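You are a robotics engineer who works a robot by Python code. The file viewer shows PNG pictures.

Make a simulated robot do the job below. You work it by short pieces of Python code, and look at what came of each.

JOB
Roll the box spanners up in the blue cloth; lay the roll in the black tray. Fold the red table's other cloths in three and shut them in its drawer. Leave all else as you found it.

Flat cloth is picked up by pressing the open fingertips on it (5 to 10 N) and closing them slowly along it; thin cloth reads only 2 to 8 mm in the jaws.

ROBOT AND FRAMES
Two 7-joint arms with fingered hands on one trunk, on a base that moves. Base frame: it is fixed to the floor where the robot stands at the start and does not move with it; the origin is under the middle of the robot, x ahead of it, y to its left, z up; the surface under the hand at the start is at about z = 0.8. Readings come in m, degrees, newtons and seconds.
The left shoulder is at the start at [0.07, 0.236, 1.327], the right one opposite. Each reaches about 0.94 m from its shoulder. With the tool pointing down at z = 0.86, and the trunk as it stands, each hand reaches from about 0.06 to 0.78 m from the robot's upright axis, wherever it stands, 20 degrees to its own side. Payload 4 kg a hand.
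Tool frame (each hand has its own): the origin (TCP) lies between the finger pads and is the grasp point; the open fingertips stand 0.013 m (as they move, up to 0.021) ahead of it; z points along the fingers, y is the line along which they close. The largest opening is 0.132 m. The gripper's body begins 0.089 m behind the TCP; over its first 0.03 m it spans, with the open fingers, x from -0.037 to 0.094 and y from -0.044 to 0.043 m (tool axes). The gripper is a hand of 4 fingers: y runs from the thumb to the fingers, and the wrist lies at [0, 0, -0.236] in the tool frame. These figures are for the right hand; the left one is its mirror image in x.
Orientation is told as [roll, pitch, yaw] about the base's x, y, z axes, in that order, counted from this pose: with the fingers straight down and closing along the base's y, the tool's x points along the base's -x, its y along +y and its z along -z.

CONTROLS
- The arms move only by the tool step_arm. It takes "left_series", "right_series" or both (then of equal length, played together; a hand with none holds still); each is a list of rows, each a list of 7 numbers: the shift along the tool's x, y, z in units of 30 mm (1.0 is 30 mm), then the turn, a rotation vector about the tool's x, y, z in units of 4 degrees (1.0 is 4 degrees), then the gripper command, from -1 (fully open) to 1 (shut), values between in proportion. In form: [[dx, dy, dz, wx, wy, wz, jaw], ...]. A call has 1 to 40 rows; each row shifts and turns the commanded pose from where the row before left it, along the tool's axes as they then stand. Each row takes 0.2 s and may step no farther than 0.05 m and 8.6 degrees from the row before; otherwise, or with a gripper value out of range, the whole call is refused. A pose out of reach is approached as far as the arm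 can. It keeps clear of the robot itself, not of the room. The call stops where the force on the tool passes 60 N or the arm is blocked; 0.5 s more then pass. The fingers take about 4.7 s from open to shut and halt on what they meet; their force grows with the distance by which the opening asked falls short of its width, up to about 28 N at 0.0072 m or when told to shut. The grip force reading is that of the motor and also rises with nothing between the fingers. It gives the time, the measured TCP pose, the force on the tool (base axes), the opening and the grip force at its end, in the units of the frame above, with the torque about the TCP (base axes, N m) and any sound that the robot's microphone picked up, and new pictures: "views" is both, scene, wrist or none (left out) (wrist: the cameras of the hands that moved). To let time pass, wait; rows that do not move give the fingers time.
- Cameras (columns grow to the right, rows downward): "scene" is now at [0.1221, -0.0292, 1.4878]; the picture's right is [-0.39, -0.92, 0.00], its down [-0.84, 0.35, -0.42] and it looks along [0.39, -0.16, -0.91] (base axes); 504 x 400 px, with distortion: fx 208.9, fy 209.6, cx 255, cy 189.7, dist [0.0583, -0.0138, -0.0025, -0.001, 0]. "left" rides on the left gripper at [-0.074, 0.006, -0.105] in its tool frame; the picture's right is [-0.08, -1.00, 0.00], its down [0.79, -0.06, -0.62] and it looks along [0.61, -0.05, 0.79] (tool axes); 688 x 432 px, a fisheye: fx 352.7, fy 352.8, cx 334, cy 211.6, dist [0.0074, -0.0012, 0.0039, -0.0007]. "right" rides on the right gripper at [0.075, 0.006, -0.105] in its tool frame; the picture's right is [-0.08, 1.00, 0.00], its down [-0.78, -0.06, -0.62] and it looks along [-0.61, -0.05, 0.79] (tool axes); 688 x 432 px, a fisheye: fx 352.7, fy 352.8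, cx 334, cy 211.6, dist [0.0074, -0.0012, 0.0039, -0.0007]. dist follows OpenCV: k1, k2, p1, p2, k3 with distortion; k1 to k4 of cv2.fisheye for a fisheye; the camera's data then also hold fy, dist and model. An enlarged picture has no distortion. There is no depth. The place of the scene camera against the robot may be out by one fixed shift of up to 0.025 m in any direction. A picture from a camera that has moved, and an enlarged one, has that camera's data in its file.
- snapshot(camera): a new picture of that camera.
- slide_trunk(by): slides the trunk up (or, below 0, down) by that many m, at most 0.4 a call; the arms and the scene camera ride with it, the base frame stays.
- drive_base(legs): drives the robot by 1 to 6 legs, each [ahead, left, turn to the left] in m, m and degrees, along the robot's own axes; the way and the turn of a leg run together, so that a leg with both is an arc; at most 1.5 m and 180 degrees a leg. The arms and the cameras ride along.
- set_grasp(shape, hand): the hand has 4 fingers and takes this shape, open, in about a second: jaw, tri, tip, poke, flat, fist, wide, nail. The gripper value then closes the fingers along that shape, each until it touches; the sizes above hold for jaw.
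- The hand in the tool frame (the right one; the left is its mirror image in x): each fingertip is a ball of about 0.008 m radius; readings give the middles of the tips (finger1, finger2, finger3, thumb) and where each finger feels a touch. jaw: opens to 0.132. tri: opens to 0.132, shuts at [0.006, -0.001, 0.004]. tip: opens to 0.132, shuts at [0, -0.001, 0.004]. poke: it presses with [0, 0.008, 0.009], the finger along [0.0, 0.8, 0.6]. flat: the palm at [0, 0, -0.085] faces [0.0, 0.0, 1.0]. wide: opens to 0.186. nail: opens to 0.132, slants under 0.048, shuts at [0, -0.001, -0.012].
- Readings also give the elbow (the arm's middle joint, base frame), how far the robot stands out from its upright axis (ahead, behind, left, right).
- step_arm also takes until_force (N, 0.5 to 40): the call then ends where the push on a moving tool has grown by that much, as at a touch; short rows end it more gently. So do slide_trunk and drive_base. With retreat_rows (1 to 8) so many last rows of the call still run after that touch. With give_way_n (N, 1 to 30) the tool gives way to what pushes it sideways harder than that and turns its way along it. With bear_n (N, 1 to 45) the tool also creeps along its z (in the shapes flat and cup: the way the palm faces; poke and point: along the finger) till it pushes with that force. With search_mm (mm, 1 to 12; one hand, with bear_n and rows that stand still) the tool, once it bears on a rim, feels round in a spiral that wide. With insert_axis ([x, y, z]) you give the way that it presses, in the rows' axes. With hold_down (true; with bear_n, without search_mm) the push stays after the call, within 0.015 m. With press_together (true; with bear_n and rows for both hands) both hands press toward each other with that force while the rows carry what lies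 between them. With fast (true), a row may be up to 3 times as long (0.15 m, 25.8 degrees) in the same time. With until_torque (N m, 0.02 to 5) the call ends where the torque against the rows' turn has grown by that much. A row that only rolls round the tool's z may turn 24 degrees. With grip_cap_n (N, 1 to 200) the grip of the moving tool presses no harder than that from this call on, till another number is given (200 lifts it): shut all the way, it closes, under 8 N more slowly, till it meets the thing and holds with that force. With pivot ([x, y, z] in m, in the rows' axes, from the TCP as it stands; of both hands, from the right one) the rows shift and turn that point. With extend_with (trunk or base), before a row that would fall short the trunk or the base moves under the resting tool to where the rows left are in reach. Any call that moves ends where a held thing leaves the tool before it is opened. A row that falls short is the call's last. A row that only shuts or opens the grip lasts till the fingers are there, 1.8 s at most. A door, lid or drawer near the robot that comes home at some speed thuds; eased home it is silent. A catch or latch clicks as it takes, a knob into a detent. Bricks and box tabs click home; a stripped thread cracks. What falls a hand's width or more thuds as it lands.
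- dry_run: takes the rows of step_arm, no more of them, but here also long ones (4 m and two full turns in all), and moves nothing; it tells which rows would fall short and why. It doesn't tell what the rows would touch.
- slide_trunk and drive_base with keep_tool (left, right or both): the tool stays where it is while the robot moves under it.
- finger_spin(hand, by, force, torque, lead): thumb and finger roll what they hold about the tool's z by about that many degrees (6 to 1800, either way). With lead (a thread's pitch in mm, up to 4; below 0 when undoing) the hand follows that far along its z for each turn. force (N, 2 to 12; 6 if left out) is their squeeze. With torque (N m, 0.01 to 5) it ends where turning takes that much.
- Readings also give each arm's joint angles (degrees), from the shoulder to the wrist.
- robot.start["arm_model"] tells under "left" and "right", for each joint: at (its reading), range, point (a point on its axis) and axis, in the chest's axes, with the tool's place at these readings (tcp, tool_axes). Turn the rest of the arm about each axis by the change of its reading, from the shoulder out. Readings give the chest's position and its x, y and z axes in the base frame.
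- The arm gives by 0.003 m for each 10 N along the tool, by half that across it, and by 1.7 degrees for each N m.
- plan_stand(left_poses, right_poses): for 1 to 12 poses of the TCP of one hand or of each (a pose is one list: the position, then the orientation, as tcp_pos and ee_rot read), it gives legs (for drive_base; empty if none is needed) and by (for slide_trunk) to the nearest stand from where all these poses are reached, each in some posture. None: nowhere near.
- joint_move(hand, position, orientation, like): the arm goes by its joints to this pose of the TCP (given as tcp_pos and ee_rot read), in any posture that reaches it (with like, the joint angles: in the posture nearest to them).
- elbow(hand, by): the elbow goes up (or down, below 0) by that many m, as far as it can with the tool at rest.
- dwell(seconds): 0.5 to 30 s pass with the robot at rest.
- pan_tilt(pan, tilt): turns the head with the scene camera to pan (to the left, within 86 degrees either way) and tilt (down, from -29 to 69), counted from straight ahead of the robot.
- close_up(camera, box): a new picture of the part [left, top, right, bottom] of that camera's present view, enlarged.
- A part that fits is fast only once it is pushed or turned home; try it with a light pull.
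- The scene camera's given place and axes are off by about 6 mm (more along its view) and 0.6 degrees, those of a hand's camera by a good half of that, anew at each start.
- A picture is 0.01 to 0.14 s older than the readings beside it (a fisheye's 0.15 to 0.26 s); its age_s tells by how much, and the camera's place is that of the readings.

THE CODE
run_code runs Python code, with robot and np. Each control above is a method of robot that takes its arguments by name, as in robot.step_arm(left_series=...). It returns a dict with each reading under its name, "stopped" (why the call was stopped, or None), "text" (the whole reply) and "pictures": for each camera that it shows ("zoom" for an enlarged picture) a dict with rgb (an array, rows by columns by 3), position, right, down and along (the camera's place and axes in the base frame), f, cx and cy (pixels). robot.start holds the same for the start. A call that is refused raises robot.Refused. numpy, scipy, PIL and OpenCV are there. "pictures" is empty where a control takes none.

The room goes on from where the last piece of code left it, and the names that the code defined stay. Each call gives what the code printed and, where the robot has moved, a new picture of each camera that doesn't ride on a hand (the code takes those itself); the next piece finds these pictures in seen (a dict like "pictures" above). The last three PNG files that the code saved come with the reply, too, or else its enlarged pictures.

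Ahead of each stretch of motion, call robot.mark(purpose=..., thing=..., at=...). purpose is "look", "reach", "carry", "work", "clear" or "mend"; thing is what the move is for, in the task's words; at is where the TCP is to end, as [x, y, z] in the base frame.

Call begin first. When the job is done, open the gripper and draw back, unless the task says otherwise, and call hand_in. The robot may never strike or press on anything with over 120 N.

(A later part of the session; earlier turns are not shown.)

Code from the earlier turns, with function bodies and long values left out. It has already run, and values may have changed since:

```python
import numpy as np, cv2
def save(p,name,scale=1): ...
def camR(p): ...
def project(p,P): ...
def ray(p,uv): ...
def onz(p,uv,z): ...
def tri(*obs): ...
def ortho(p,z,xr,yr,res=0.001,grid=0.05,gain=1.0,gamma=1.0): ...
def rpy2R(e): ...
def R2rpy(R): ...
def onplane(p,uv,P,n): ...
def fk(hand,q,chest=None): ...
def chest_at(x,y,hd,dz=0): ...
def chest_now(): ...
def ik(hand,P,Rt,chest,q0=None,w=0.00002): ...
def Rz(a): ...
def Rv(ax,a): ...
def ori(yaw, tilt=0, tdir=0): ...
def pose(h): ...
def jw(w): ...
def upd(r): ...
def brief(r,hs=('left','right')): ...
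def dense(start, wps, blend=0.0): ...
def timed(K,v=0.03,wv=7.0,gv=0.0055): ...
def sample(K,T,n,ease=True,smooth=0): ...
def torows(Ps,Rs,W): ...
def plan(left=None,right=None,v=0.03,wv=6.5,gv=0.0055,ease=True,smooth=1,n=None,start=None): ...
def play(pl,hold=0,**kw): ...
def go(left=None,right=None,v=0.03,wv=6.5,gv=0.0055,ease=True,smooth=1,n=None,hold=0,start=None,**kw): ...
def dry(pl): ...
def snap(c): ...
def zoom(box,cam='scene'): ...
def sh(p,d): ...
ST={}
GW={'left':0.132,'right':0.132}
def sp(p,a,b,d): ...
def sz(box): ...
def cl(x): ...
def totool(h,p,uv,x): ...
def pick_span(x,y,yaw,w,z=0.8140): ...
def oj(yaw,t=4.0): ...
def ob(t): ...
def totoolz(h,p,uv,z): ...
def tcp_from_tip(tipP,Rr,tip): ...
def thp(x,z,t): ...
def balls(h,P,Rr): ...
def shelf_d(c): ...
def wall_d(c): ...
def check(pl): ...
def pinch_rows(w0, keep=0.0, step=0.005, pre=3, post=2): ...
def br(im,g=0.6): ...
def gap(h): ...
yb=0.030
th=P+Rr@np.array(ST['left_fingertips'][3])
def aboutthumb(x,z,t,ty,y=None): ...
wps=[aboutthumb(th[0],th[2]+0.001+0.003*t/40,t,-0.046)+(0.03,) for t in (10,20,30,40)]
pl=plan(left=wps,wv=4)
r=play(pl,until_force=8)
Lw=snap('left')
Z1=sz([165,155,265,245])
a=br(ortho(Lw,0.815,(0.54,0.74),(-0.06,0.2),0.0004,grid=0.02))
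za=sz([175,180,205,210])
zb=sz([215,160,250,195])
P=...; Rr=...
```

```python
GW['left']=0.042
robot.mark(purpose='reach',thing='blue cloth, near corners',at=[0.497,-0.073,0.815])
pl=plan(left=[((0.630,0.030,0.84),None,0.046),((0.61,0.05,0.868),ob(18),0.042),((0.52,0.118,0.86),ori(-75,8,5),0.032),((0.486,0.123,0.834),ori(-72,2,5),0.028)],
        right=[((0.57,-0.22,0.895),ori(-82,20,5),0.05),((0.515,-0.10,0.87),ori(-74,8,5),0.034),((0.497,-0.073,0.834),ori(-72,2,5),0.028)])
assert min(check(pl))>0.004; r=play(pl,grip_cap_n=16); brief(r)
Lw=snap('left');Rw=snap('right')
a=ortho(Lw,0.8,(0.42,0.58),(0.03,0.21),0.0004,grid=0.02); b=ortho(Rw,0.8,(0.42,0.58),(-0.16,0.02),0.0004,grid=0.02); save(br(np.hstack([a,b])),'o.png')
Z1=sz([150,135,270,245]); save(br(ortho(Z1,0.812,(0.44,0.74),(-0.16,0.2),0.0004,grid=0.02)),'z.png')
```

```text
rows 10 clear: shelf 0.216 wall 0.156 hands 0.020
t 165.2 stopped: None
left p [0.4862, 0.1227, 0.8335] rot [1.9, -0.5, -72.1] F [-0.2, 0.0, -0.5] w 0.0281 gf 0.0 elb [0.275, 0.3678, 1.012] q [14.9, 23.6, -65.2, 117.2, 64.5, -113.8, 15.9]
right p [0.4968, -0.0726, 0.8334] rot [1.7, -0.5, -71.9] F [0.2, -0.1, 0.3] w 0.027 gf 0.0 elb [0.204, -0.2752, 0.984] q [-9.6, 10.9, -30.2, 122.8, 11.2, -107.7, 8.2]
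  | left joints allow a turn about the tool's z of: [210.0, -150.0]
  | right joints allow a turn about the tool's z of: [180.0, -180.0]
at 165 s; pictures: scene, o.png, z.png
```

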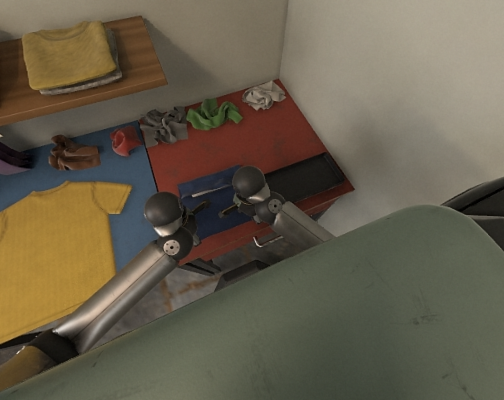

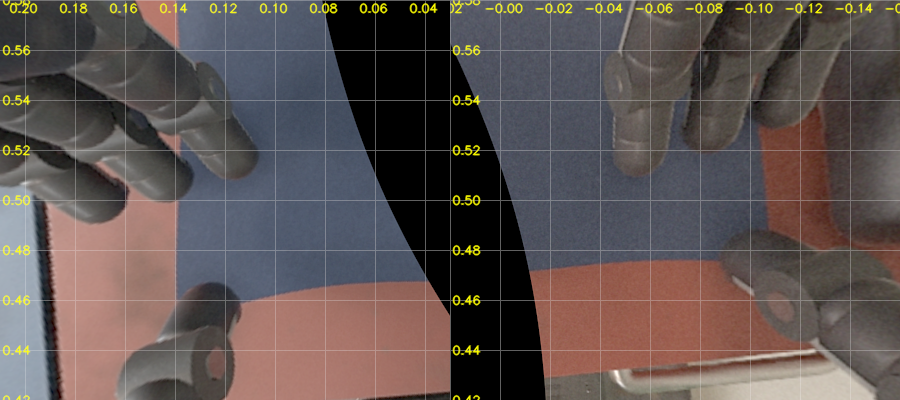

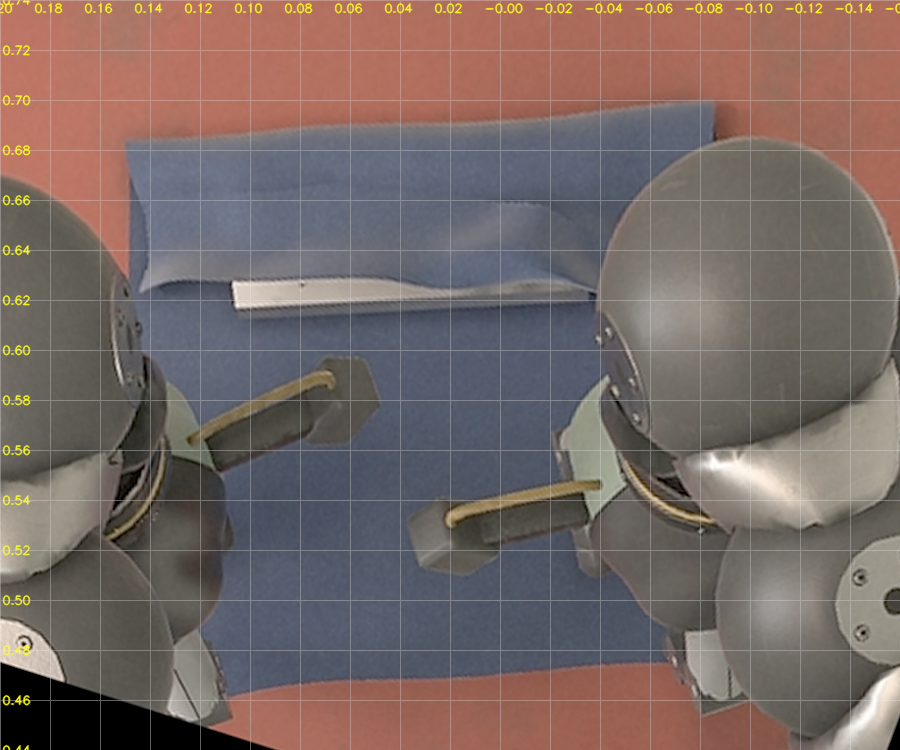

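```python
pl=plan(left=[((0.487,0.1165,0.8145),ori(-72),0.028)],right=[((0.5035,-0.079,0.815),ori(-72),0.028)],n=4)
assert min(check(pl))>0.004; r=play(pl); brief(r)
robot.mark(purpose='work',thing='blue cloth, near corners',at=[0.507,-0.078,0.812])
rows=pinch_rows(0.028,-0.3,step=0.004,pre=5,post=1)
r=upd(robot.step_arm(left_series=rows,right_series=rows,bear_n=5,grip_cap_n=16)); GW.update(left=0,right=0); brief(r); print(gap('left'),gap('right'))
a=zoom([240,70,460,290],'left'); b=zoom([230,70,450,290],'right'); save(br(np.hstack([a['rgb'],b['rgb']])),'w.png',1.1)
```

```text
rows 4 clear: shelf 0.268 wall 0.336 hands 0.017
t 166.5 stopped: None
left p [0.4863, 0.1164, 0.8152] rot [0.1, 0.1, -71.9] F [0.0, -0.2, -0.8] w 0.0281 gf 0.1 elb [0.26, 0.3471, 1.0021] q [11.2, 20.0, -60.7, 113.0, 61.5, -112.1, 14.2]
right p [0.5037, -0.0786, 0.8152] rot [0.4, -0.2, -72.0] F [0.2, -0.1, 0.2] w 0.0274 gf 0.0 elb [0.202, -0.266, 0.9831] q [-9.8, 9.3, -27.8, 119.1, 11.6, -105.9, 5.0]
  | left joints allow a turn about the tool's z of: [230.0, -160.0]
  | right joints allow a turn about the tool's z of: [190.0, -170.0]
t 168.7 stopped: stopped in row 6 (right hand): the held thing left the tool; the commanded pose is now the measured one
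left p [0.4872, 0.1165, 0.8138] rot [0.1, 0.0, -71.9] F [-1.5, -0.3, 4.3] w 0.023 gf 0.2 elb [0.2577, 0.3449, 1.0009] q [10.9, 19.7, -60.2, 112.6, 61.6, -111.8, 13.6]
right p [0.5047, -0.0784, 0.8137] rot [0.1, 0.1, -72.0] F [-1.0, -0.4, 4.8] w 0.0238 gf 0.2 elb [0.203, -0.263, 0.9831] q [-9.7, 8.7, -27.2, 118.4, 11.6, -106.0, 4.3]
  | left joints allow a turn about the tool's z of: [230.0, -160.0]
  | right joints allow a turn about the tool's z of: [190.0, -160.0]
  | stopped in row 6 (right hand): the held thing left the tool; the commanded pose is now the measured one
0.0407 0.0394
at 169 s; pictures: scene, w.png
```

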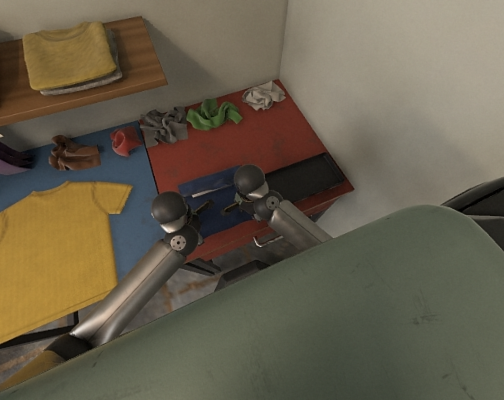

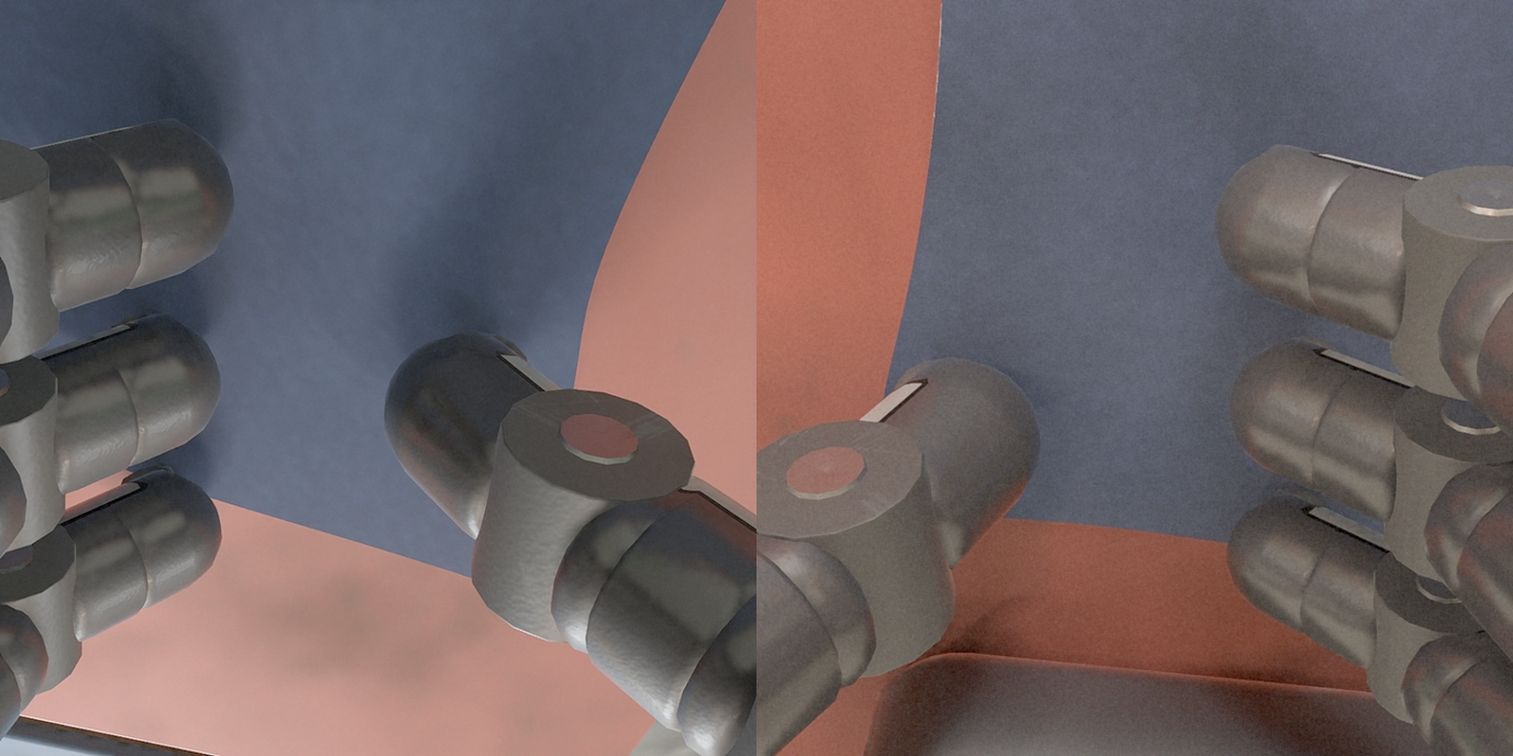

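```python
rows=pinch_rows(0.024,0,step=0.004,pre=2,post=1)
r=upd(robot.step_arm(left_series=rows,right_series=rows,bear_n=7,grip_cap_n=16)); GW.update(left=0,right=0); brief(r); print(gap('left'),gap('right'))
a=zoom([240,70,460,290],'left'); b=zoom([230,70,450,290],'right'); save(br(np.hstack([a['rgb'],b['rgb']])),'w.png',1.1)
```

```text
t 172.5 stopped: None
left p [0.4881, 0.116, 0.8117] rot [0.3, 0.0, -71.8] F [0.4, 0.0, 6.0] w 0.0072 gf 16.5 elb [0.257, 0.3441, 1.0] q [10.7, 19.4, -60.0, 112.2, 61.6, -111.2, 13.4]
right p [0.5054, -0.0785, 0.8127] rot [0.3, 0.1, -72.0] F [0.4, 0.1, 7.7] w 0.0022 gf 16.2 elb [0.2021, -0.2631, 0.983] q [-9.8, 8.7, -27.1, 118.3, 11.6, -105.7, 4.1]
  | left_mean force: [0.2, 0.02, 5.98]
  | right_mean force: [0.62, 0.2, 6.45]
  | left joints allow a turn about the tool's z of: [230.0, -160.0]
  | right joints allow a turn about the tool's z of: [190.0, -160.0]
0.0171 0.0158
at 173 s; pictures: scene, w.png
```

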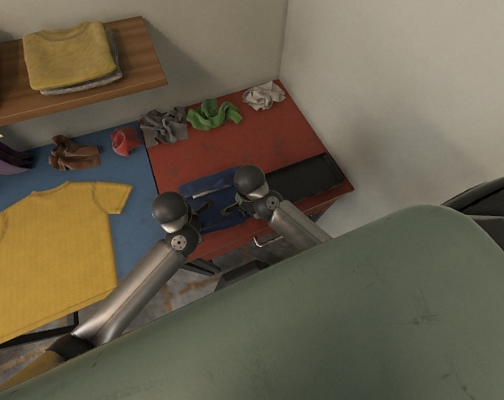

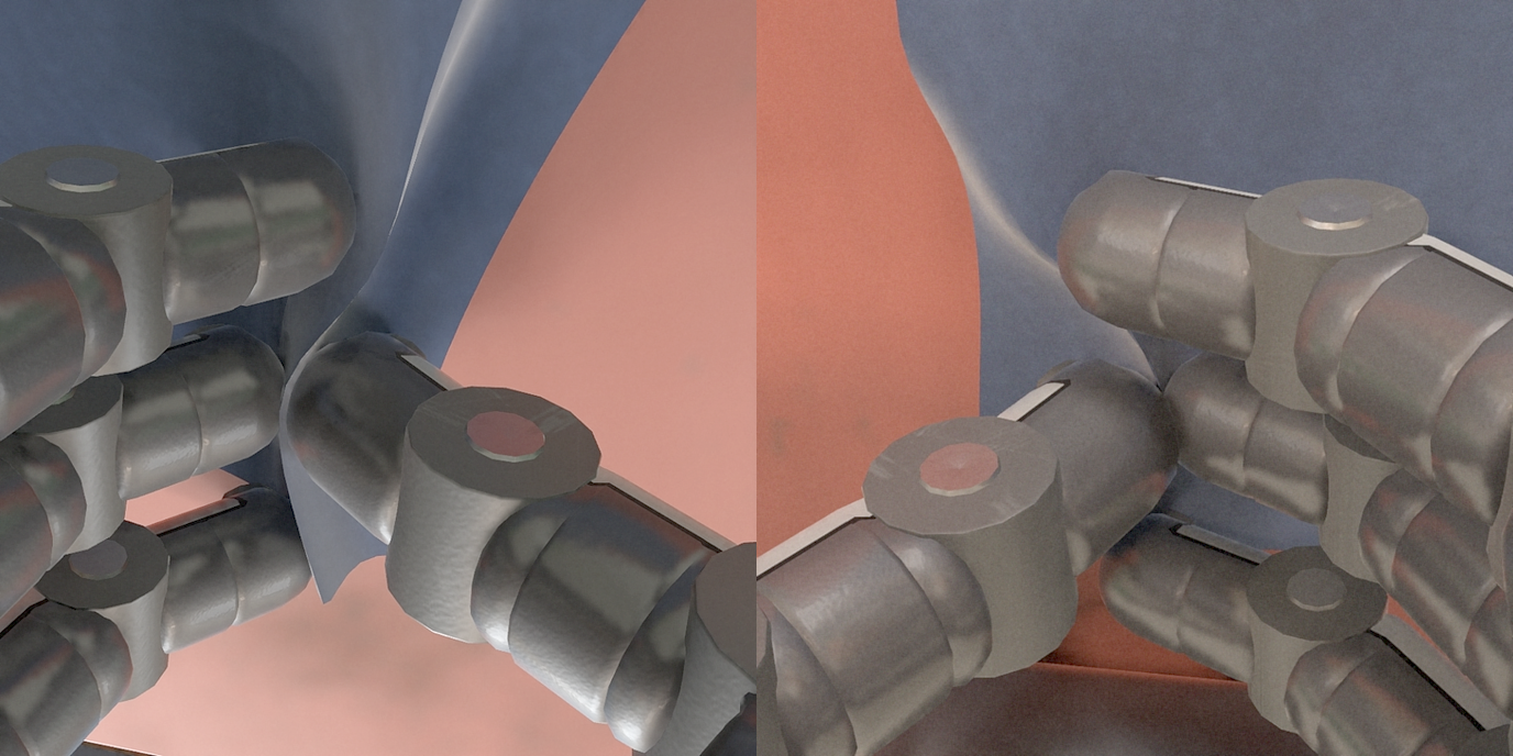

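```python
robot.mark(purpose='work',thing='blue cloth, near end over the bundle',at=[0.73,-0.06,0.82])
pl=plan(left=[((0.492,0.1165,0.835),ori(-72,3,5),0)],right=[((0.509,-0.0775,0.836),ori(-72,3,5),0)],n=4)
r=play(pl); brief(r); print(gap('left'),gap('right'))
a=zoom([200,30,500,330],'left'); b=zoom([190,30,490,330],'right'); save(br(np.hstack([a['rgb'],b['rgb']])),'w.png',1.1)
```

```text
t 173.6 stopped: stopped in row 4 (right hand): the held thing left the tool; the commanded pose is now the measured one
left p [0.4918, 0.1175, 0.8304] rot [2.4, -0.4, -72.0] F [-0.1, -0.2, -0.8] w 0.004 gf 15.8 elb [0.266, 0.3571, 1.0061] q [12.8, 21.8, -62.3, 116.1, 60.0, -112.0, 17.6]
right p [0.5084, -0.0784, 0.8311] rot [2.7, -0.9, -72.0] F [0.1, -0.2, 0.1] w 0.0 gf 16.3 elb [0.2059, -0.2749, 0.9839] q [-9.3, 10.9, -29.0, 121.9, 11.1, -106.4, 7.1]
  | left joints allow a turn about the tool's z of: [230.0, -160.0]
  | right joints allow a turn about the tool's z of: [190.0, -180.0]
  | stopped in row 4 (right hand): the held thing left the tool; the commanded pose is now the measured one
0.0163 0.0139
at 174 s; pictures: scene, w.png
```

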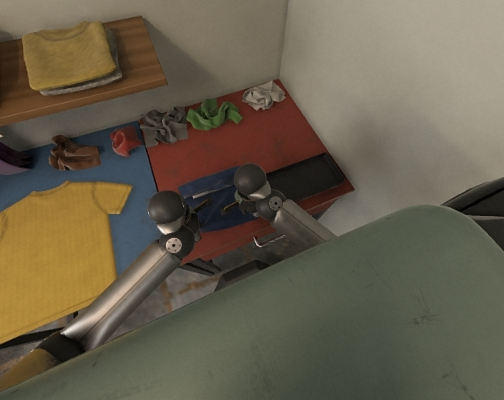

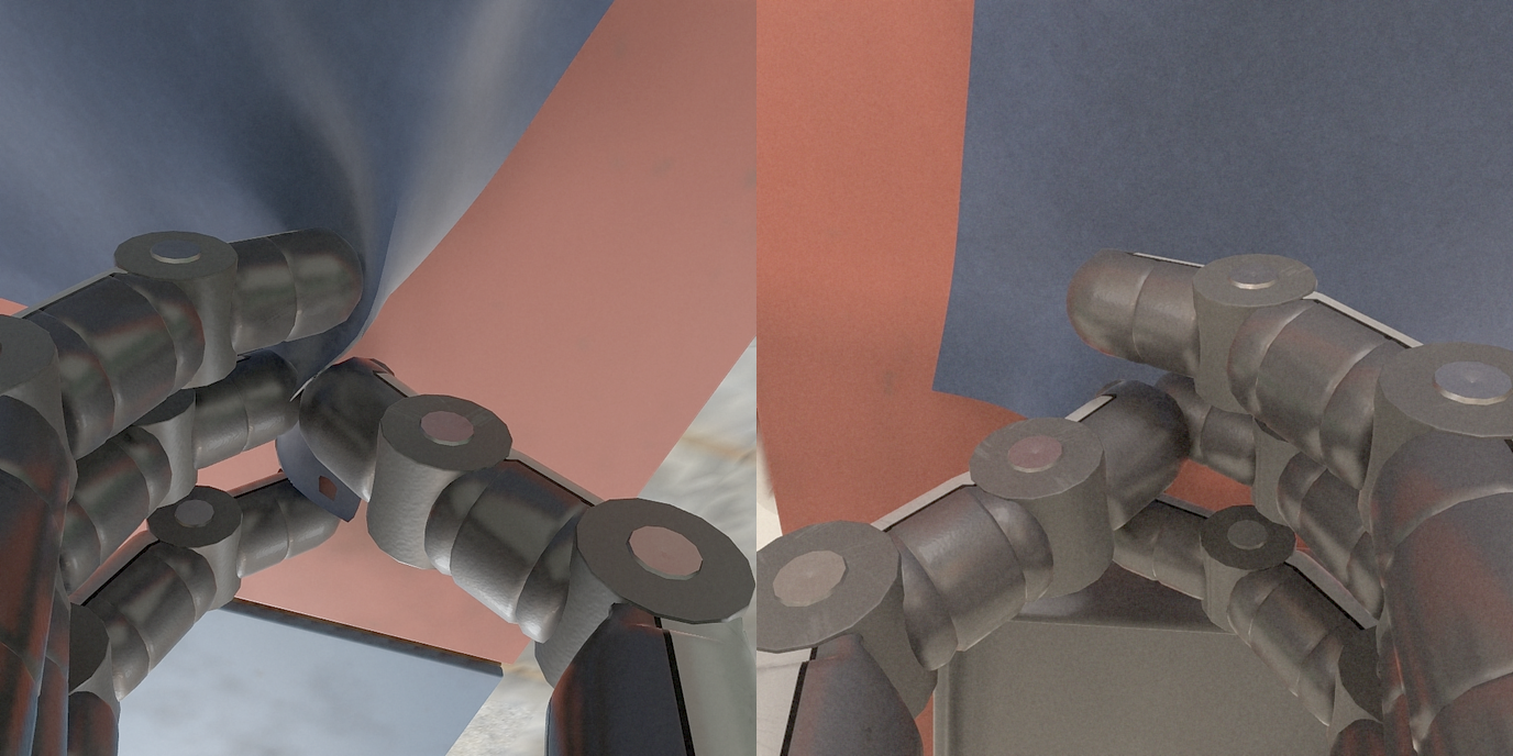

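```python
Rw=snap('right'); cr=onz(b,np.array((934-757,390))/1.1,0.8); e=onz(b,np.array((972-757,5))/1.1,0.8); print(cr,e)
save(br(ortho(Rw,0.8,(0.42,0.58),(-0.16,0.02),0.0004,grid=0.02)),'o.png')
robot.mark(purpose='mend',thing='blue cloth, near right corner',at=[0.507,-0.076,0.812])
w0=0.034; yaw=-76; d=np.array([np.cos(np.radians(yaw+90)),np.sin(np.radians(yaw+90))])
thx=np.array([cr[0]+0.006,cr[1]+0.022]); T=thx+d*(w0/2+0.0095); print(T)
pl=plan(right=[((T[0],T[1],0.827),ori(yaw),w0),((T[0],T[1],0.8145),ori(yaw),w0)])
assert min(check(pl))>0.003; r=play(pl); brief(r,['right'])
rows=pinch_rows(w0,-0.3,step=0.004,pre=6,post=1)
r=upd(robot.step_arm(right_series=rows,bear_n=7,grip_cap_n=16)); GW.update(right=0); brief(r); print(gap('left'),gap('right'))
b=zoom([230,70,450,290],'right'); save(br(b['rgb']),'w.png',1.1)
```

```text
[ 0.4748 -0.0979  0.8   ] [ 0.4744 -0.0268  0.8   ]
[ 0.5065 -0.0695]
rows 9 clear: shelf 0.279 wall 0.336 hands 0.005
t 176.1 stopped: None
right p [0.5065, -0.0693, 0.8148] rot [0.2, 0.0, -76.0] F [0.2, -0.1, 0.2] w 0.0342 gf 0.0 elb [0.2099, -0.2629, 0.982] q [-8.5, 8.9, -29.1, 117.9, 12.4, -106.2, 9.3]
  | right joints allow a turn about the tool's z of: [190.0, -160.0]
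t 181.6 stopped: None
left p [0.4913, 0.1175, 0.8308] rot [2.4, -0.5, -72.0] F [-0.2, -0.2, -0.7] w 0.0 gf 15.8 elb [0.266, 0.3571, 1.0061] q [12.7, 21.7, -62.2, 116.0, 60.0, -112.1, 17.4]
right p [0.5109, -0.0679, 0.8126] rot [0.3, 0.0, -75.9] F [-1.0, -0.9, 9.7] w 0.0054 gf 15.8 elb [0.2132, -0.2601, 0.9821] q [-8.0, 8.5, -28.9, 116.9, 12.3, -105.8, 9.0]
  | right joints allow a turn about the tool's z of: [190.0, -160.0]
0.0166 0.0174
at 182 s; pictures: scene, o.png, w.png
```

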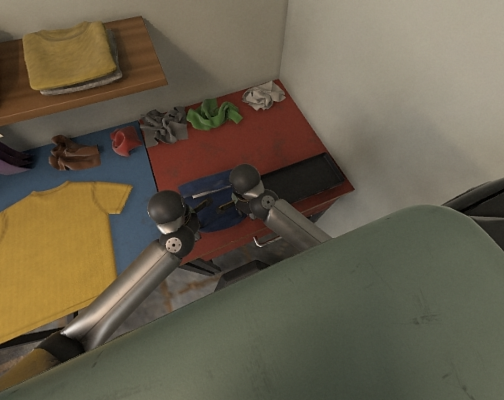

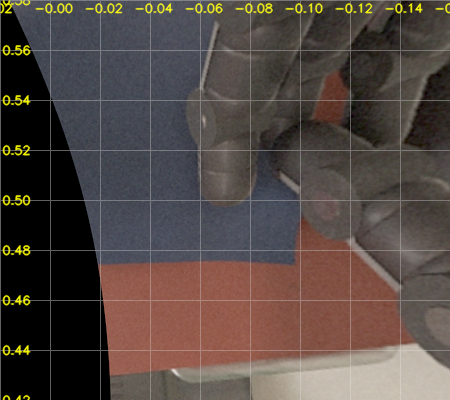

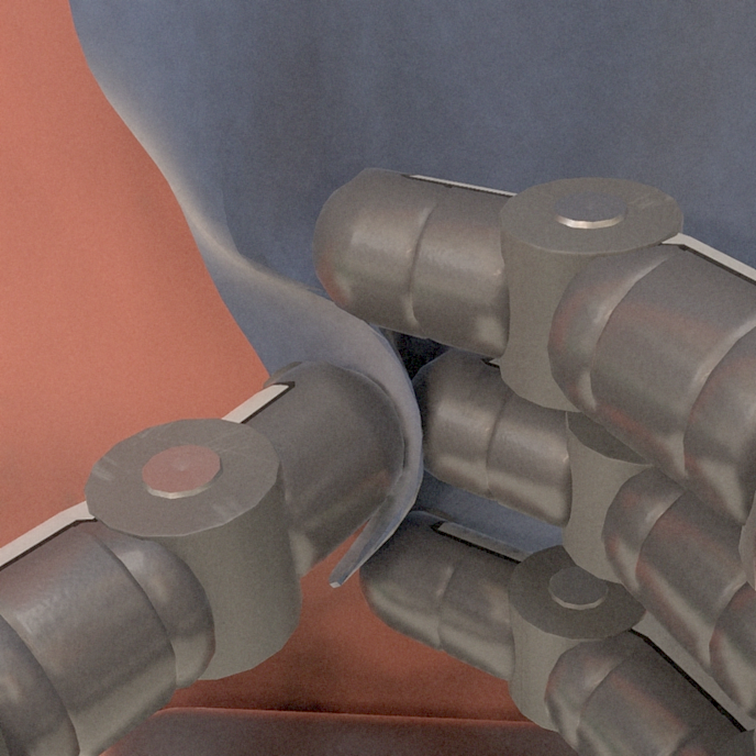

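```python
robot.mark(purpose='work',thing='blue cloth, near end over the bundle',at=[0.718,-0.061,0.82])
Lp=[((0.50,0.118,0.845),ori(-72,6,5),0),((0.535,0.119,0.885),ori(-72,13,5),0),((0.59,0.122,0.908),ori(-72,16,5),0),((0.65,0.125,0.897),ori(-72,12,5),0),((0.70,0.127,0.862),ori(-72,5,5),0),((0.722,0.128,0.826),ori(-72,0,5),0)]
Rp=[((0.522,-0.069,0.838),ori(-74,6,5),0),((0.55,-0.068,0.875),ori(-73,13,5),0),((0.60,-0.066,0.896),ori(-72,16,5),0),((0.655,-0.063,0.887),ori(-72,12,5),0),((0.70,-0.061,0.857),ori(-72,5,5),0),((0.719,-0.060,0.826),ori(-72,0,5),0)]
pl=plan(left=Lp,right=Rp,v=0.018,wv=4); assert min(check(pl))>0.003; print(dry(pl)); r=play(pl); brief(r); print(gap('left'),gap('right'))
Lw=snap('left');Rw=snap('right'); save(br(np.hstack([Lw['rgb'],Rw['rgb']])),'w.png',1.3)
Z1=sz([150,135,270,245]); save(br(Z1['rgb']),'z.png',2)
```

```text
rows 19 clear: shelf 0.041 wall 0.280 hands 0.005
every row is in reach
left fingertips at the last pose, as now bent (base frame): [[0.73, 0.106, 0.824], [0.735, 0.132, 0.82], [0.715, 0.15, 0.824], [0.72, 0.127, 0.825]]
right fingertips at the last pose, as now bent (base frame): [[0.716, -0.037, 0.821], [0.731, -0.057, 0.819], [0.731, -0.081, 0.821], [0.715, -0.062, 0.823]]
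t 186.1 stopped: None
left p [0.7223, 0.1278, 0.826] rot [0.2, 0.2, -71.9] F [-0.6, -0.1, -0.7] w 0.0 gf 16.0 elb [0.3889, 0.205, 1.0459] q [30.2, -7.5, -28.2, 67.1, 47.8, -100.4, -6.3]
right p [0.7195, -0.0609, 0.8227] rot [-0.1, -0.1, -72.0] F [0.4, 0.3, 0.4] w 0.0011 gf 16.5 elb [0.3789, -0.1772, 1.016] q [21.0, -3.9, -14.9, 80.9, 7.4, -102.2, -4.8]
  | left joints allow a turn about the tool's z of: [270.0, -210.0]
  | right joints allow a turn about the tool's z of: [230.0, -230.0]
0.0166 0.0188
at 186 s; pictures: scene, w.png, z.png
```

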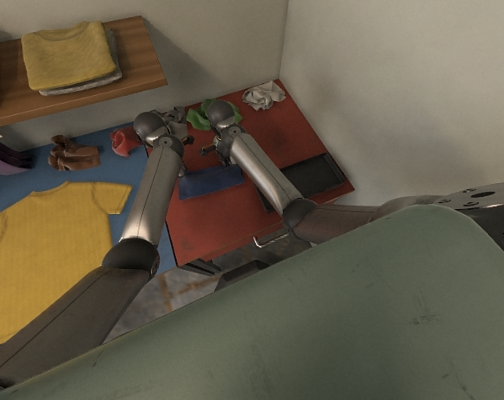

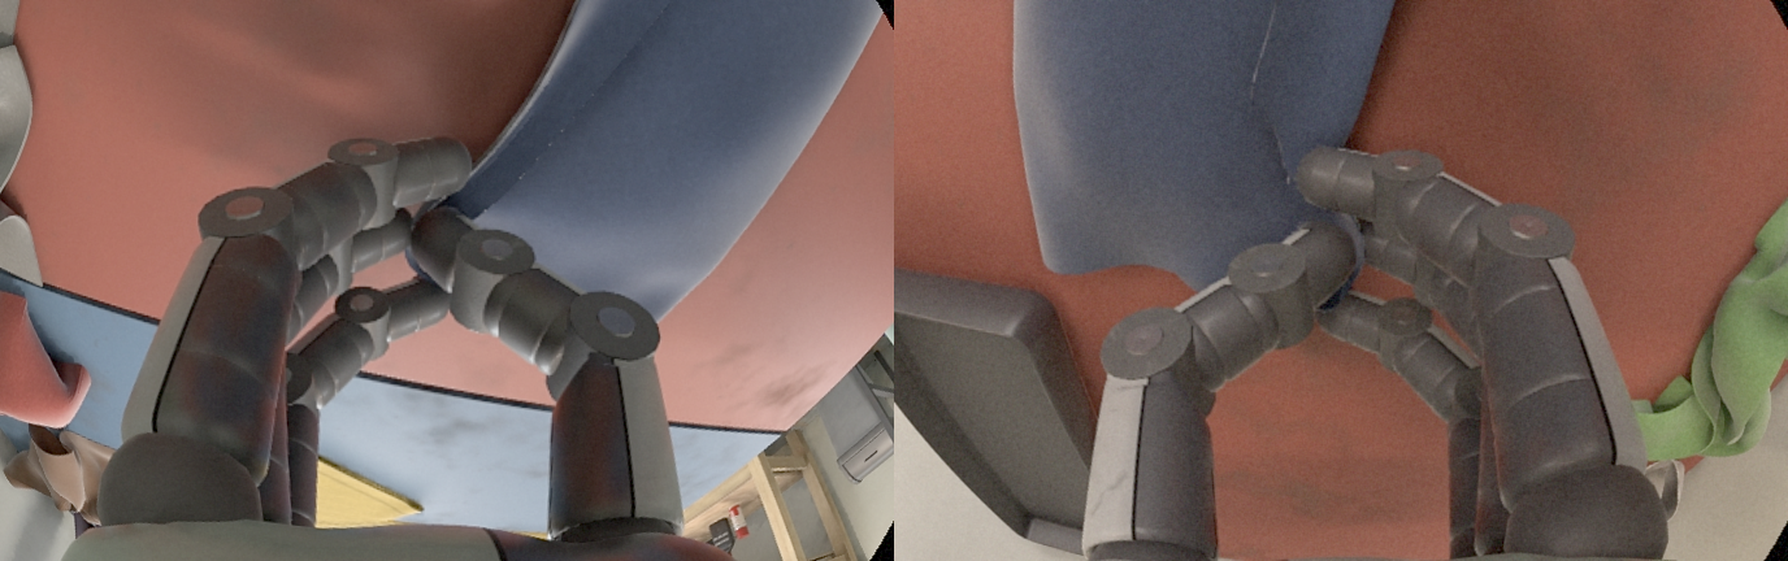

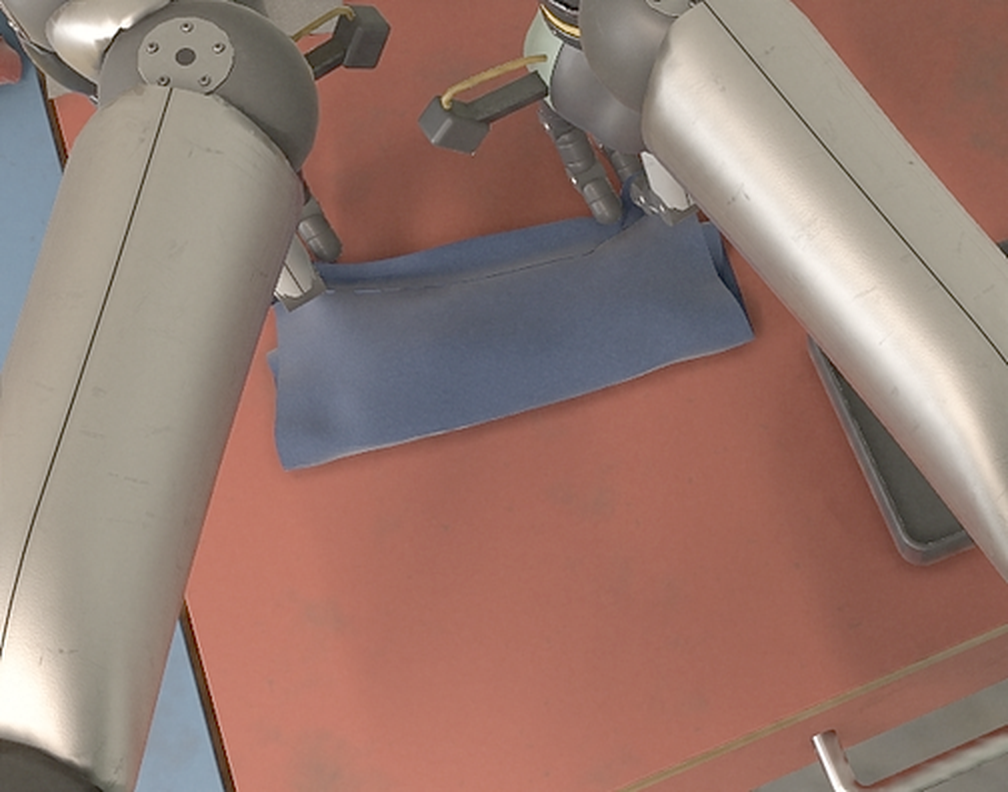

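```python
print([onz(Z1,np.array(uv)/2,0.81) for uv in [(287,470),(520,402),(752,338)]])
pl=plan(left=[((0.725,0.128,0.818),None,0)],right=[((0.723,-0.0605,0.817),None,0)],n=3); r=play(pl); brief(r)
robot.mark(purpose='clear',thing='blue cloth hem',at=[0.73,-0.06,0.85])
pl=plan(left=[((0.733,0.131,0.820),None,0.022)],right=[((0.731,-0.058,0.819),None,0.022)],n=4,ease=False); r=play(pl,grip_cap_n=200)
robot.mark(purpose='reach',thing='roll',at=[0.655,0.028,0.813])
pl=plan(left=[((0.733,0.135,0.845),ori(-72,6,5),0.03),((0.68,0.24,0.88),ori(-70,18,5),0.05),((0.60,0.31,0.90),ori(-70,25,5),0.06)],
        right=[((0.732,-0.058,0.846),ori(-72,3,5),0.035),((0.70,-0.03,0.865),ori(-78,3,5),0.06),((0.658,0.027,0.862),ori(-85,0,5),0.098)])
assert min(check(pl))>0.003; r=play(pl); brief(r)
Rw=snap('right'); save(br(Rw['rgb']),'w.png',1.5); save(br(ortho(Rw,0.81,(0.56,0.78),(-0.14,0.14),0.0004,grid=0.02)),'o.png')
Z1=sz([160,135,270,225]); save(br(ortho(Z1,0.812,(0.54,0.78),(-0.16,0.2),0.0004,grid=0.02)),'z.png')
```

```text
[array([0.6206, 0.1487, 0.81  ]), array([0.6219, 0.0335, 0.81  ]), array([ 0.6213, -0.0856,  0.81  ])]
t 187.2 stopped: None
left p [0.7252, 0.1275, 0.8183] rot [0.2, 0.2, -71.9] F [-0.7, -0.3, -0.3] w 0.0 gf 16.3 elb [0.3889, 0.1999, 1.0471] q [30.3, -8.5, -26.7, 65.2, 47.1, -98.4, -6.6]
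right p [0.7229, -0.06, 0.8174] rot [-0.2, -0.1, -72.0] F [-0.2, 0.0, 0.5] w 0.0011 gf 16.1 elb [0.382, -0.1751, 1.0169] q [21.5, -4.2, -14.7, 79.3, 7.3, -101.3, -4.9]
  | left joints allow a turn about the tool's z of: [280.0, -60.0]
  | right joints allow a turn about the tool's z of: [230.0, -230.0]
rows 16 clear: shelf 0.035 wall 0.268 hands 0.021
t 192.1 stopped: None
left p [0.5999, 0.3122, 0.8995] rot [24.0, -6.5, -71.5] F [-1.2, -0.7, -0.4] w 0.059 gf 0.1 elb [0.1978, 0.3251, 0.988] q [-2.2, 14.1, -15.9, 123.0, 61.0, -95.9, -25.4]
right p [0.6579, 0.0273, 0.8629] rot [-0.1, -0.1, -85.0] F [0.5, -0.1, 0.2] w 0.0886 gf 0.0 elb [0.3651, -0.162, 1.0119] q [19.4, -5.2, -30.0, 89.8, 15.4, -109.9, 15.7]
  | left joints allow a turn about the tool's z of: [180.0, -200.0]
  | right joints allow a turn about the tool's z of: [180.0, -40.0]
at 192 s; pictures: scene, w.png, o.png, z.png
```

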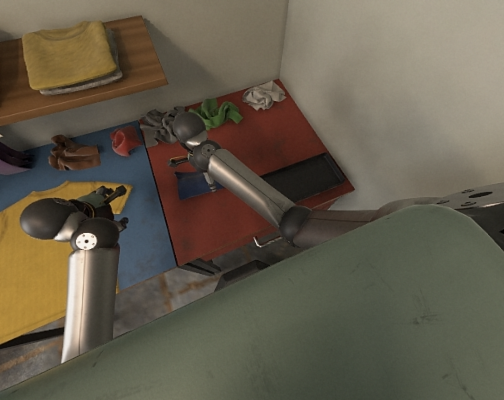

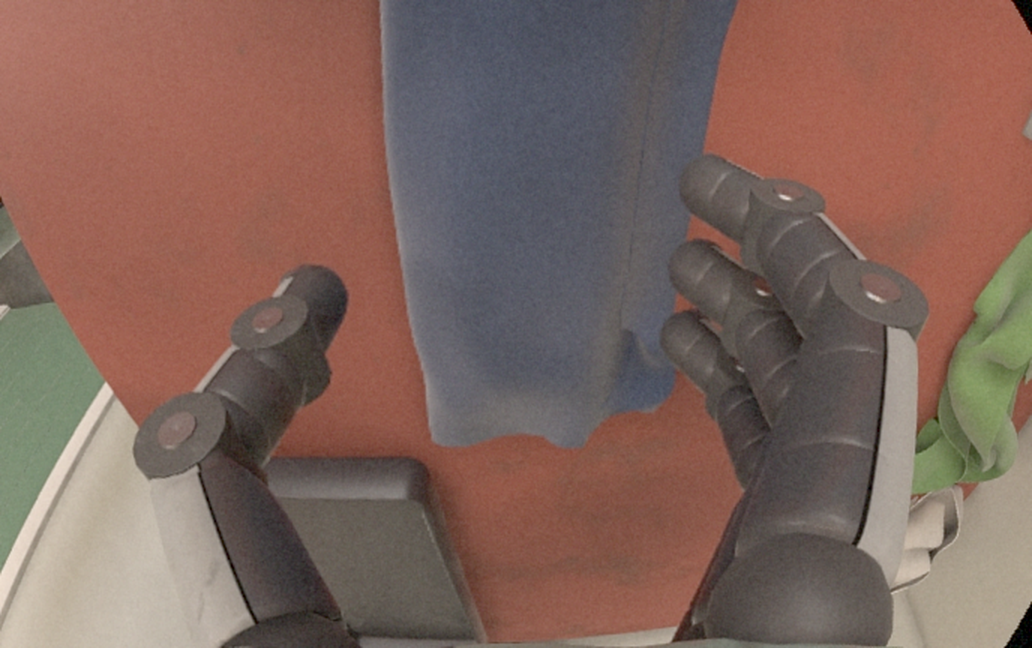

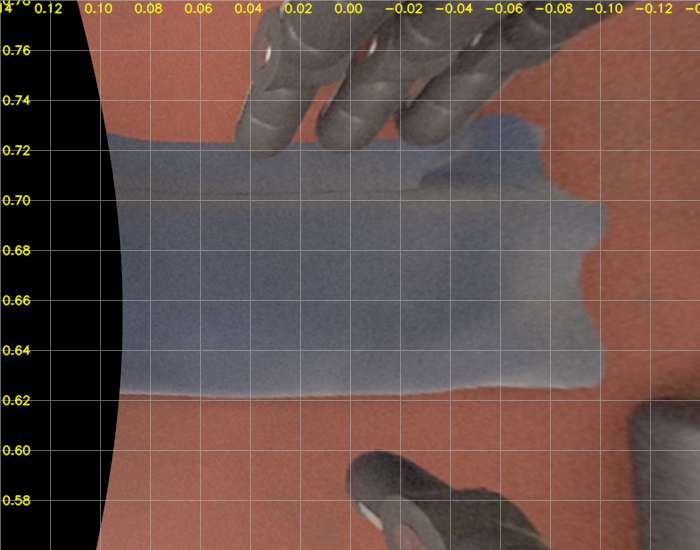

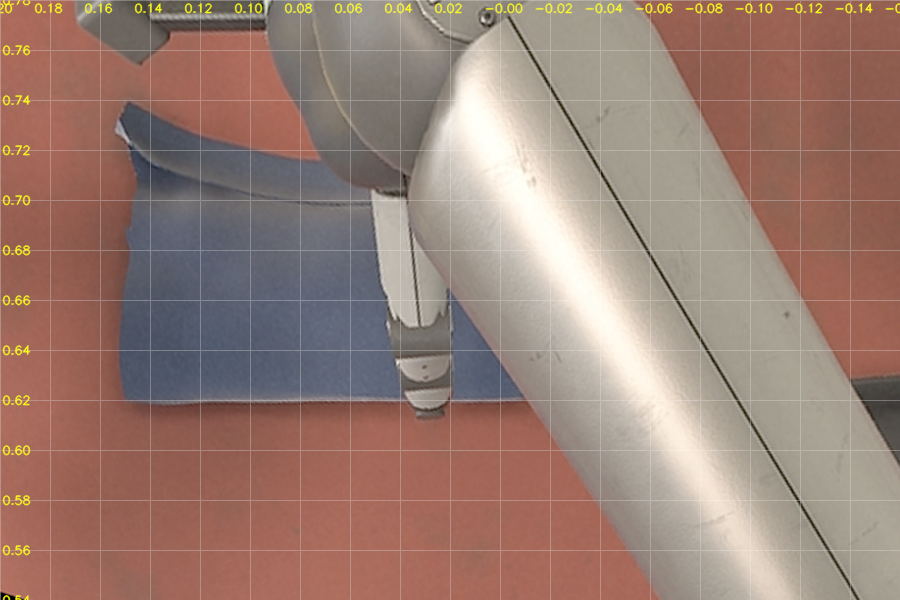

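```python
YR=-87; yb=0.031
r=go(right=[((0.660,yb,0.83),ori(YR),0.092),((0.660,yb,0.8165),ori(YR),0.090)],n=5); brief(r,['right'])
robot.mark(purpose='work',thing='roll',at=[0.648,yb,0.82])
r=go(right=[((0.658,yb,0.8135),ori(YR),0.07)],ease=False,n=3,grip_cap_n=20)
r=upd(robot.step_arm(right_series=[[0,0,0,0,0,0,jw(0.05)]])); GW['right']=0.05; brief(r,['right']); print(r['right_fingertips'])
Rw=snap('right'); save(br(Rw['rgb']),'w.png',1.5)
```

```text
t 193.8 stopped: None
right p [0.6599, 0.0319, 0.8162] rot [-0.2, 0.1, -86.7] F [0.2, -0.2, 0.5] w 0.0878 gf 0.0 elb [0.356, -0.156, 1.0091] q [17.9, -6.4, -29.2, 83.4, 15.9, -102.5, 16.0]
  | right joints allow a turn about the tool's z of: [200.0, -40.0]
t 195.8 stopped: None
right p [0.6592, 0.03, 0.8155] rot [0.3, 0.0, -87.3] F [2.1, -0.2, 4.5] w 0.0475 gf 4.5 elb [0.355, -0.159, 1.0081] q [17.6, -6.0, -29.7, 83.9, 16.2, -102.2, 16.6]
  | left_mean force: [-1.15, -0.6, -0.68]
  | right_mean force: [1.63, -0.34, 3.41]
  | right_touch: [-, -, -, [0.0002, -0.0237, 0.0071]]
  | right joints allow a turn about the tool's z of: [200.0, -50.0]
[[0.0226, 0.0324, 0.0049], [-0.0002, 0.0316, 0.0052], [-0.0236, 0.0316, 0.005], [-0.0002, -0.0317, 0.0022]]
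at 196 s; pictures: scene, w.png
```

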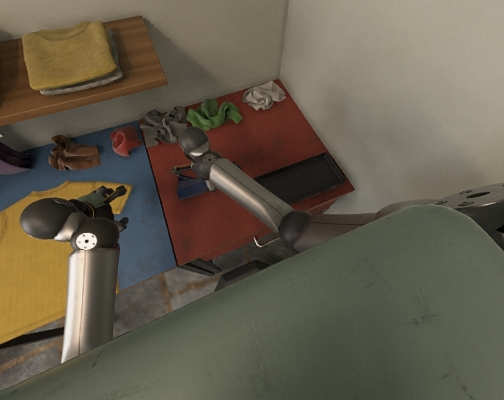

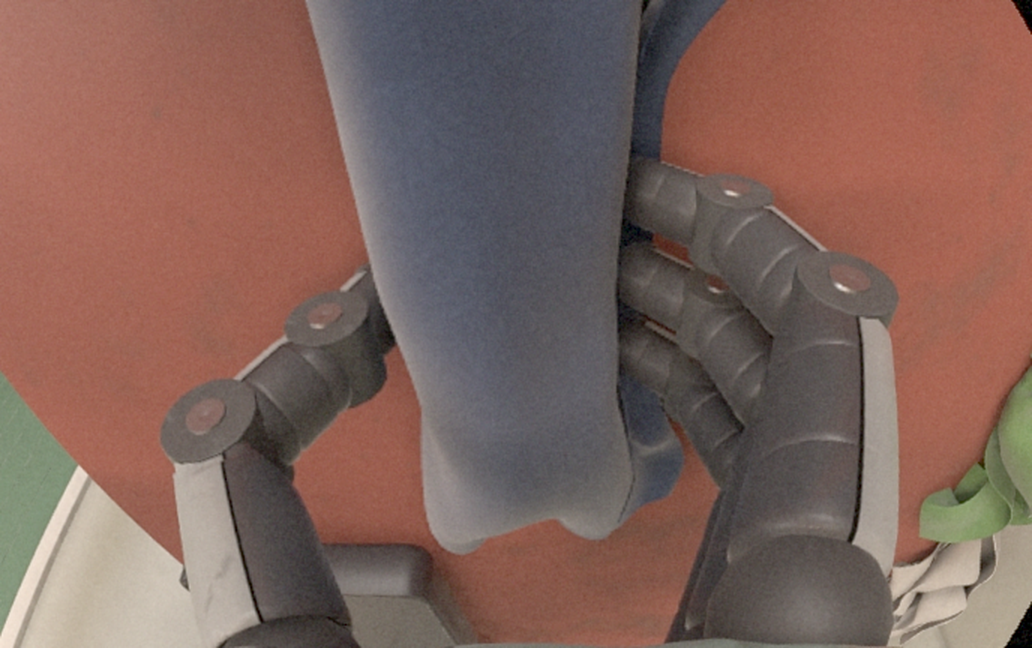

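```python
Z1=sz([170,160,240,210]); save(br(Z1['rgb']),'z.png',2)
save(br(ortho(Rw,0.825,(0.58,0.76),(-0.14,0.12),0.0004,grid=0.02)),'o.png')
print(ST['right_force'],ST['right_ft_torque'])
```

```text
[2.1, -0.2, 4.5] [0.07, 0.14, 0.0]
at 196 s; pictures: z.png, o.png
```

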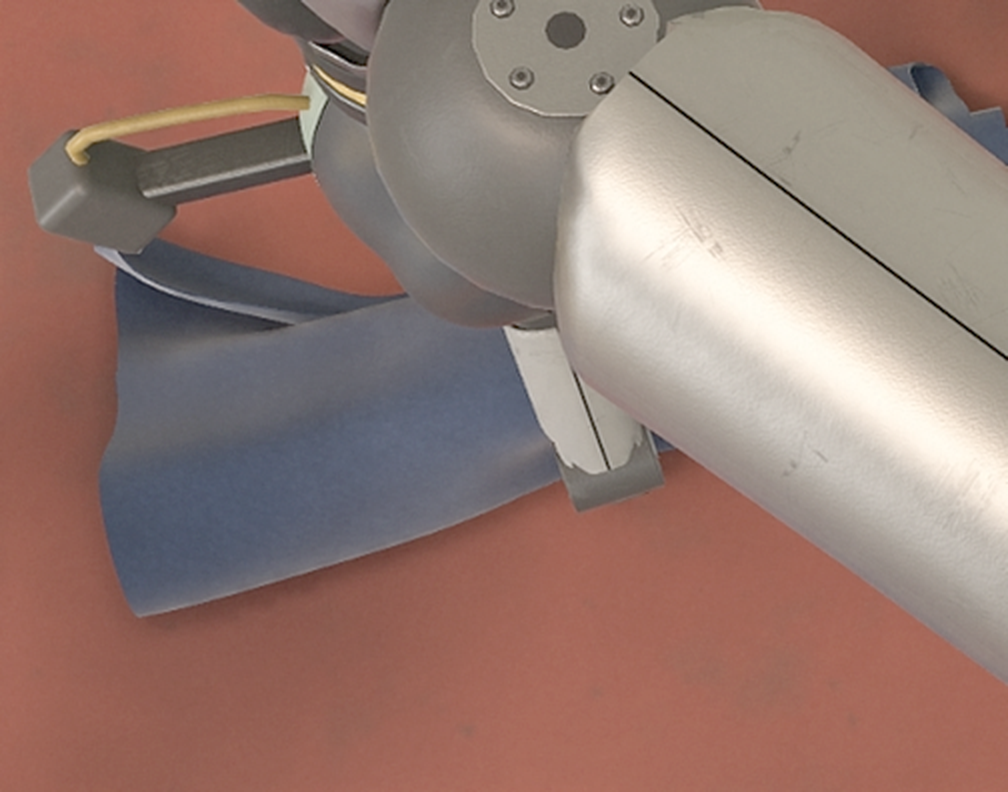

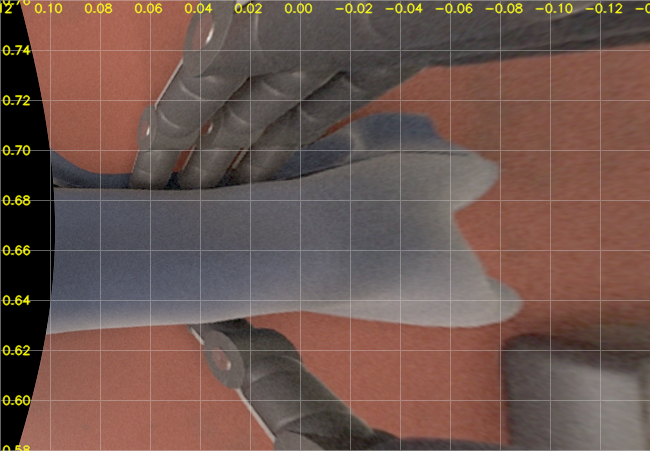

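```python
P,Rr=pose('right'); fc=P+Rr@np.array([0,0.0317,0.005]); print(fc)
def orr(t): return ori(YR,t,3)
def aboutf(p,t,w): 
    R_=orr(t); return (tcp_from_tip(p,R_,[0,w/2+0.007,0.005]),R_,w)
f0=fc-[0,0,0.001]
pl=plan(right=[aboutf(f0,-5,0.047),aboutf(f0,-9,0.044)],wv=3,ease=False); assert min(check(pl))>0.003
r=play(pl,hold=1); brief(r,['right']); print(r['right_fingertips'])
Rw=snap('right'); save(br(Rw['rgb']),'w.png',1.5)
```

```text
[0.6909 0.0315 0.8107]
rows 4 clear: shelf 0.074 wall 0.316 hands 0.133
t 197.8 stopped: None
right p [0.6626, 0.0308, 0.8186] rot [-8.7, 0.2, -86.9] F [1.6, -0.8, 4.9] w 0.0436 gf 3.4 elb [0.3802, -0.134, 1.025] q [22.6, -10.2, -23.7, 74.9, 14.8, -107.7, 13.3]
  | right_touch: [-, -, -, [0.0001, -0.0254, 0.009]]
  | right joints allow a turn about the tool's z of: [200.0, 0.0]
[[0.0232, 0.0282, 0.0054], [0.0001, 0.0291, 0.005], [-0.0237, 0.0286, 0.0045], [-0.0001, -0.031, 0.0027]]
at 198 s; pictures: scene, w.png
```

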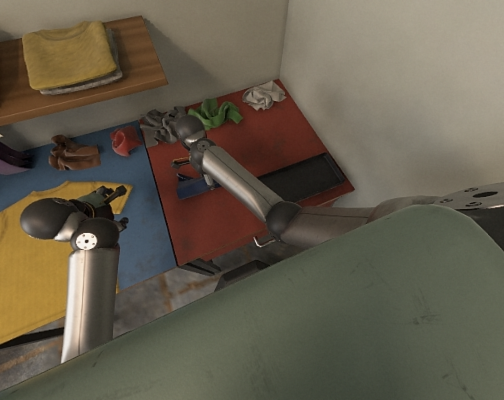

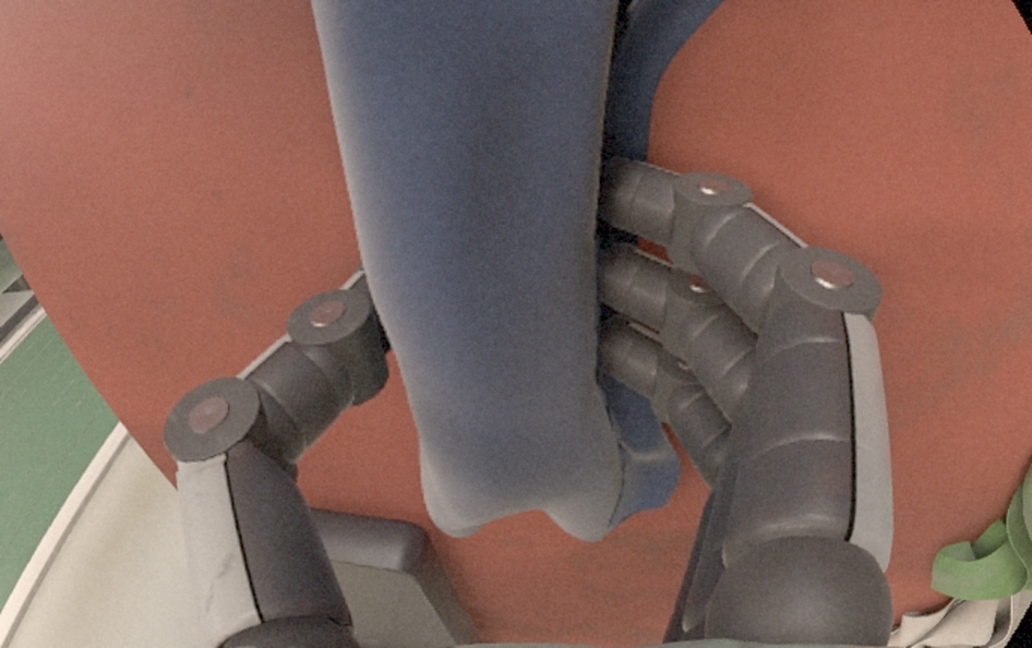

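```python
P,Rr=pose('right'); f0=P+Rr@np.array([0,0.0287,0.005])-[0,0,0.001]
dx=np.array([np.cos(np.radians(3)),np.sin(np.radians(3)),0])
pl=plan(right=[aboutf(f0+dx*0.012,-7,0.062),aboutf(f0+dx*0.035,-5,0.095)],ease=False,gv=0.005); assert min(check(pl))>0.003
r=play(pl,hold=1); brief(r,['right'])
Rw=snap('right'); save(br(Rw['rgb']),'w.png',1.5)
save(br(ortho(Rw,0.815,(0.58,0.78),(-0.14,0.12),0.0004,grid=0.02)),'o.png')
Z1=sz([170,160,240,210]); save(br(Z1['rgb']),'z.png',2)
```

```text
rows 11 clear: shelf 0.075 wall 0.317 hands 0.141
t 203.3 stopped: None
right p [0.6715, 0.0315, 0.8184] rot [-4.8, 0.1, -86.9] F [-0.5, -0.5, 5.4] w 0.1004 gf 0.0 elb [0.3771, -0.1399, 1.0219] q [21.9, -9.2, -25.3, 76.7, 15.0, -104.9, 14.1]
  | right joints allow a turn about the tool's z of: [210.0, 0.0]
at 204 s; pictures: scene, w.png, o.png, z.png
```

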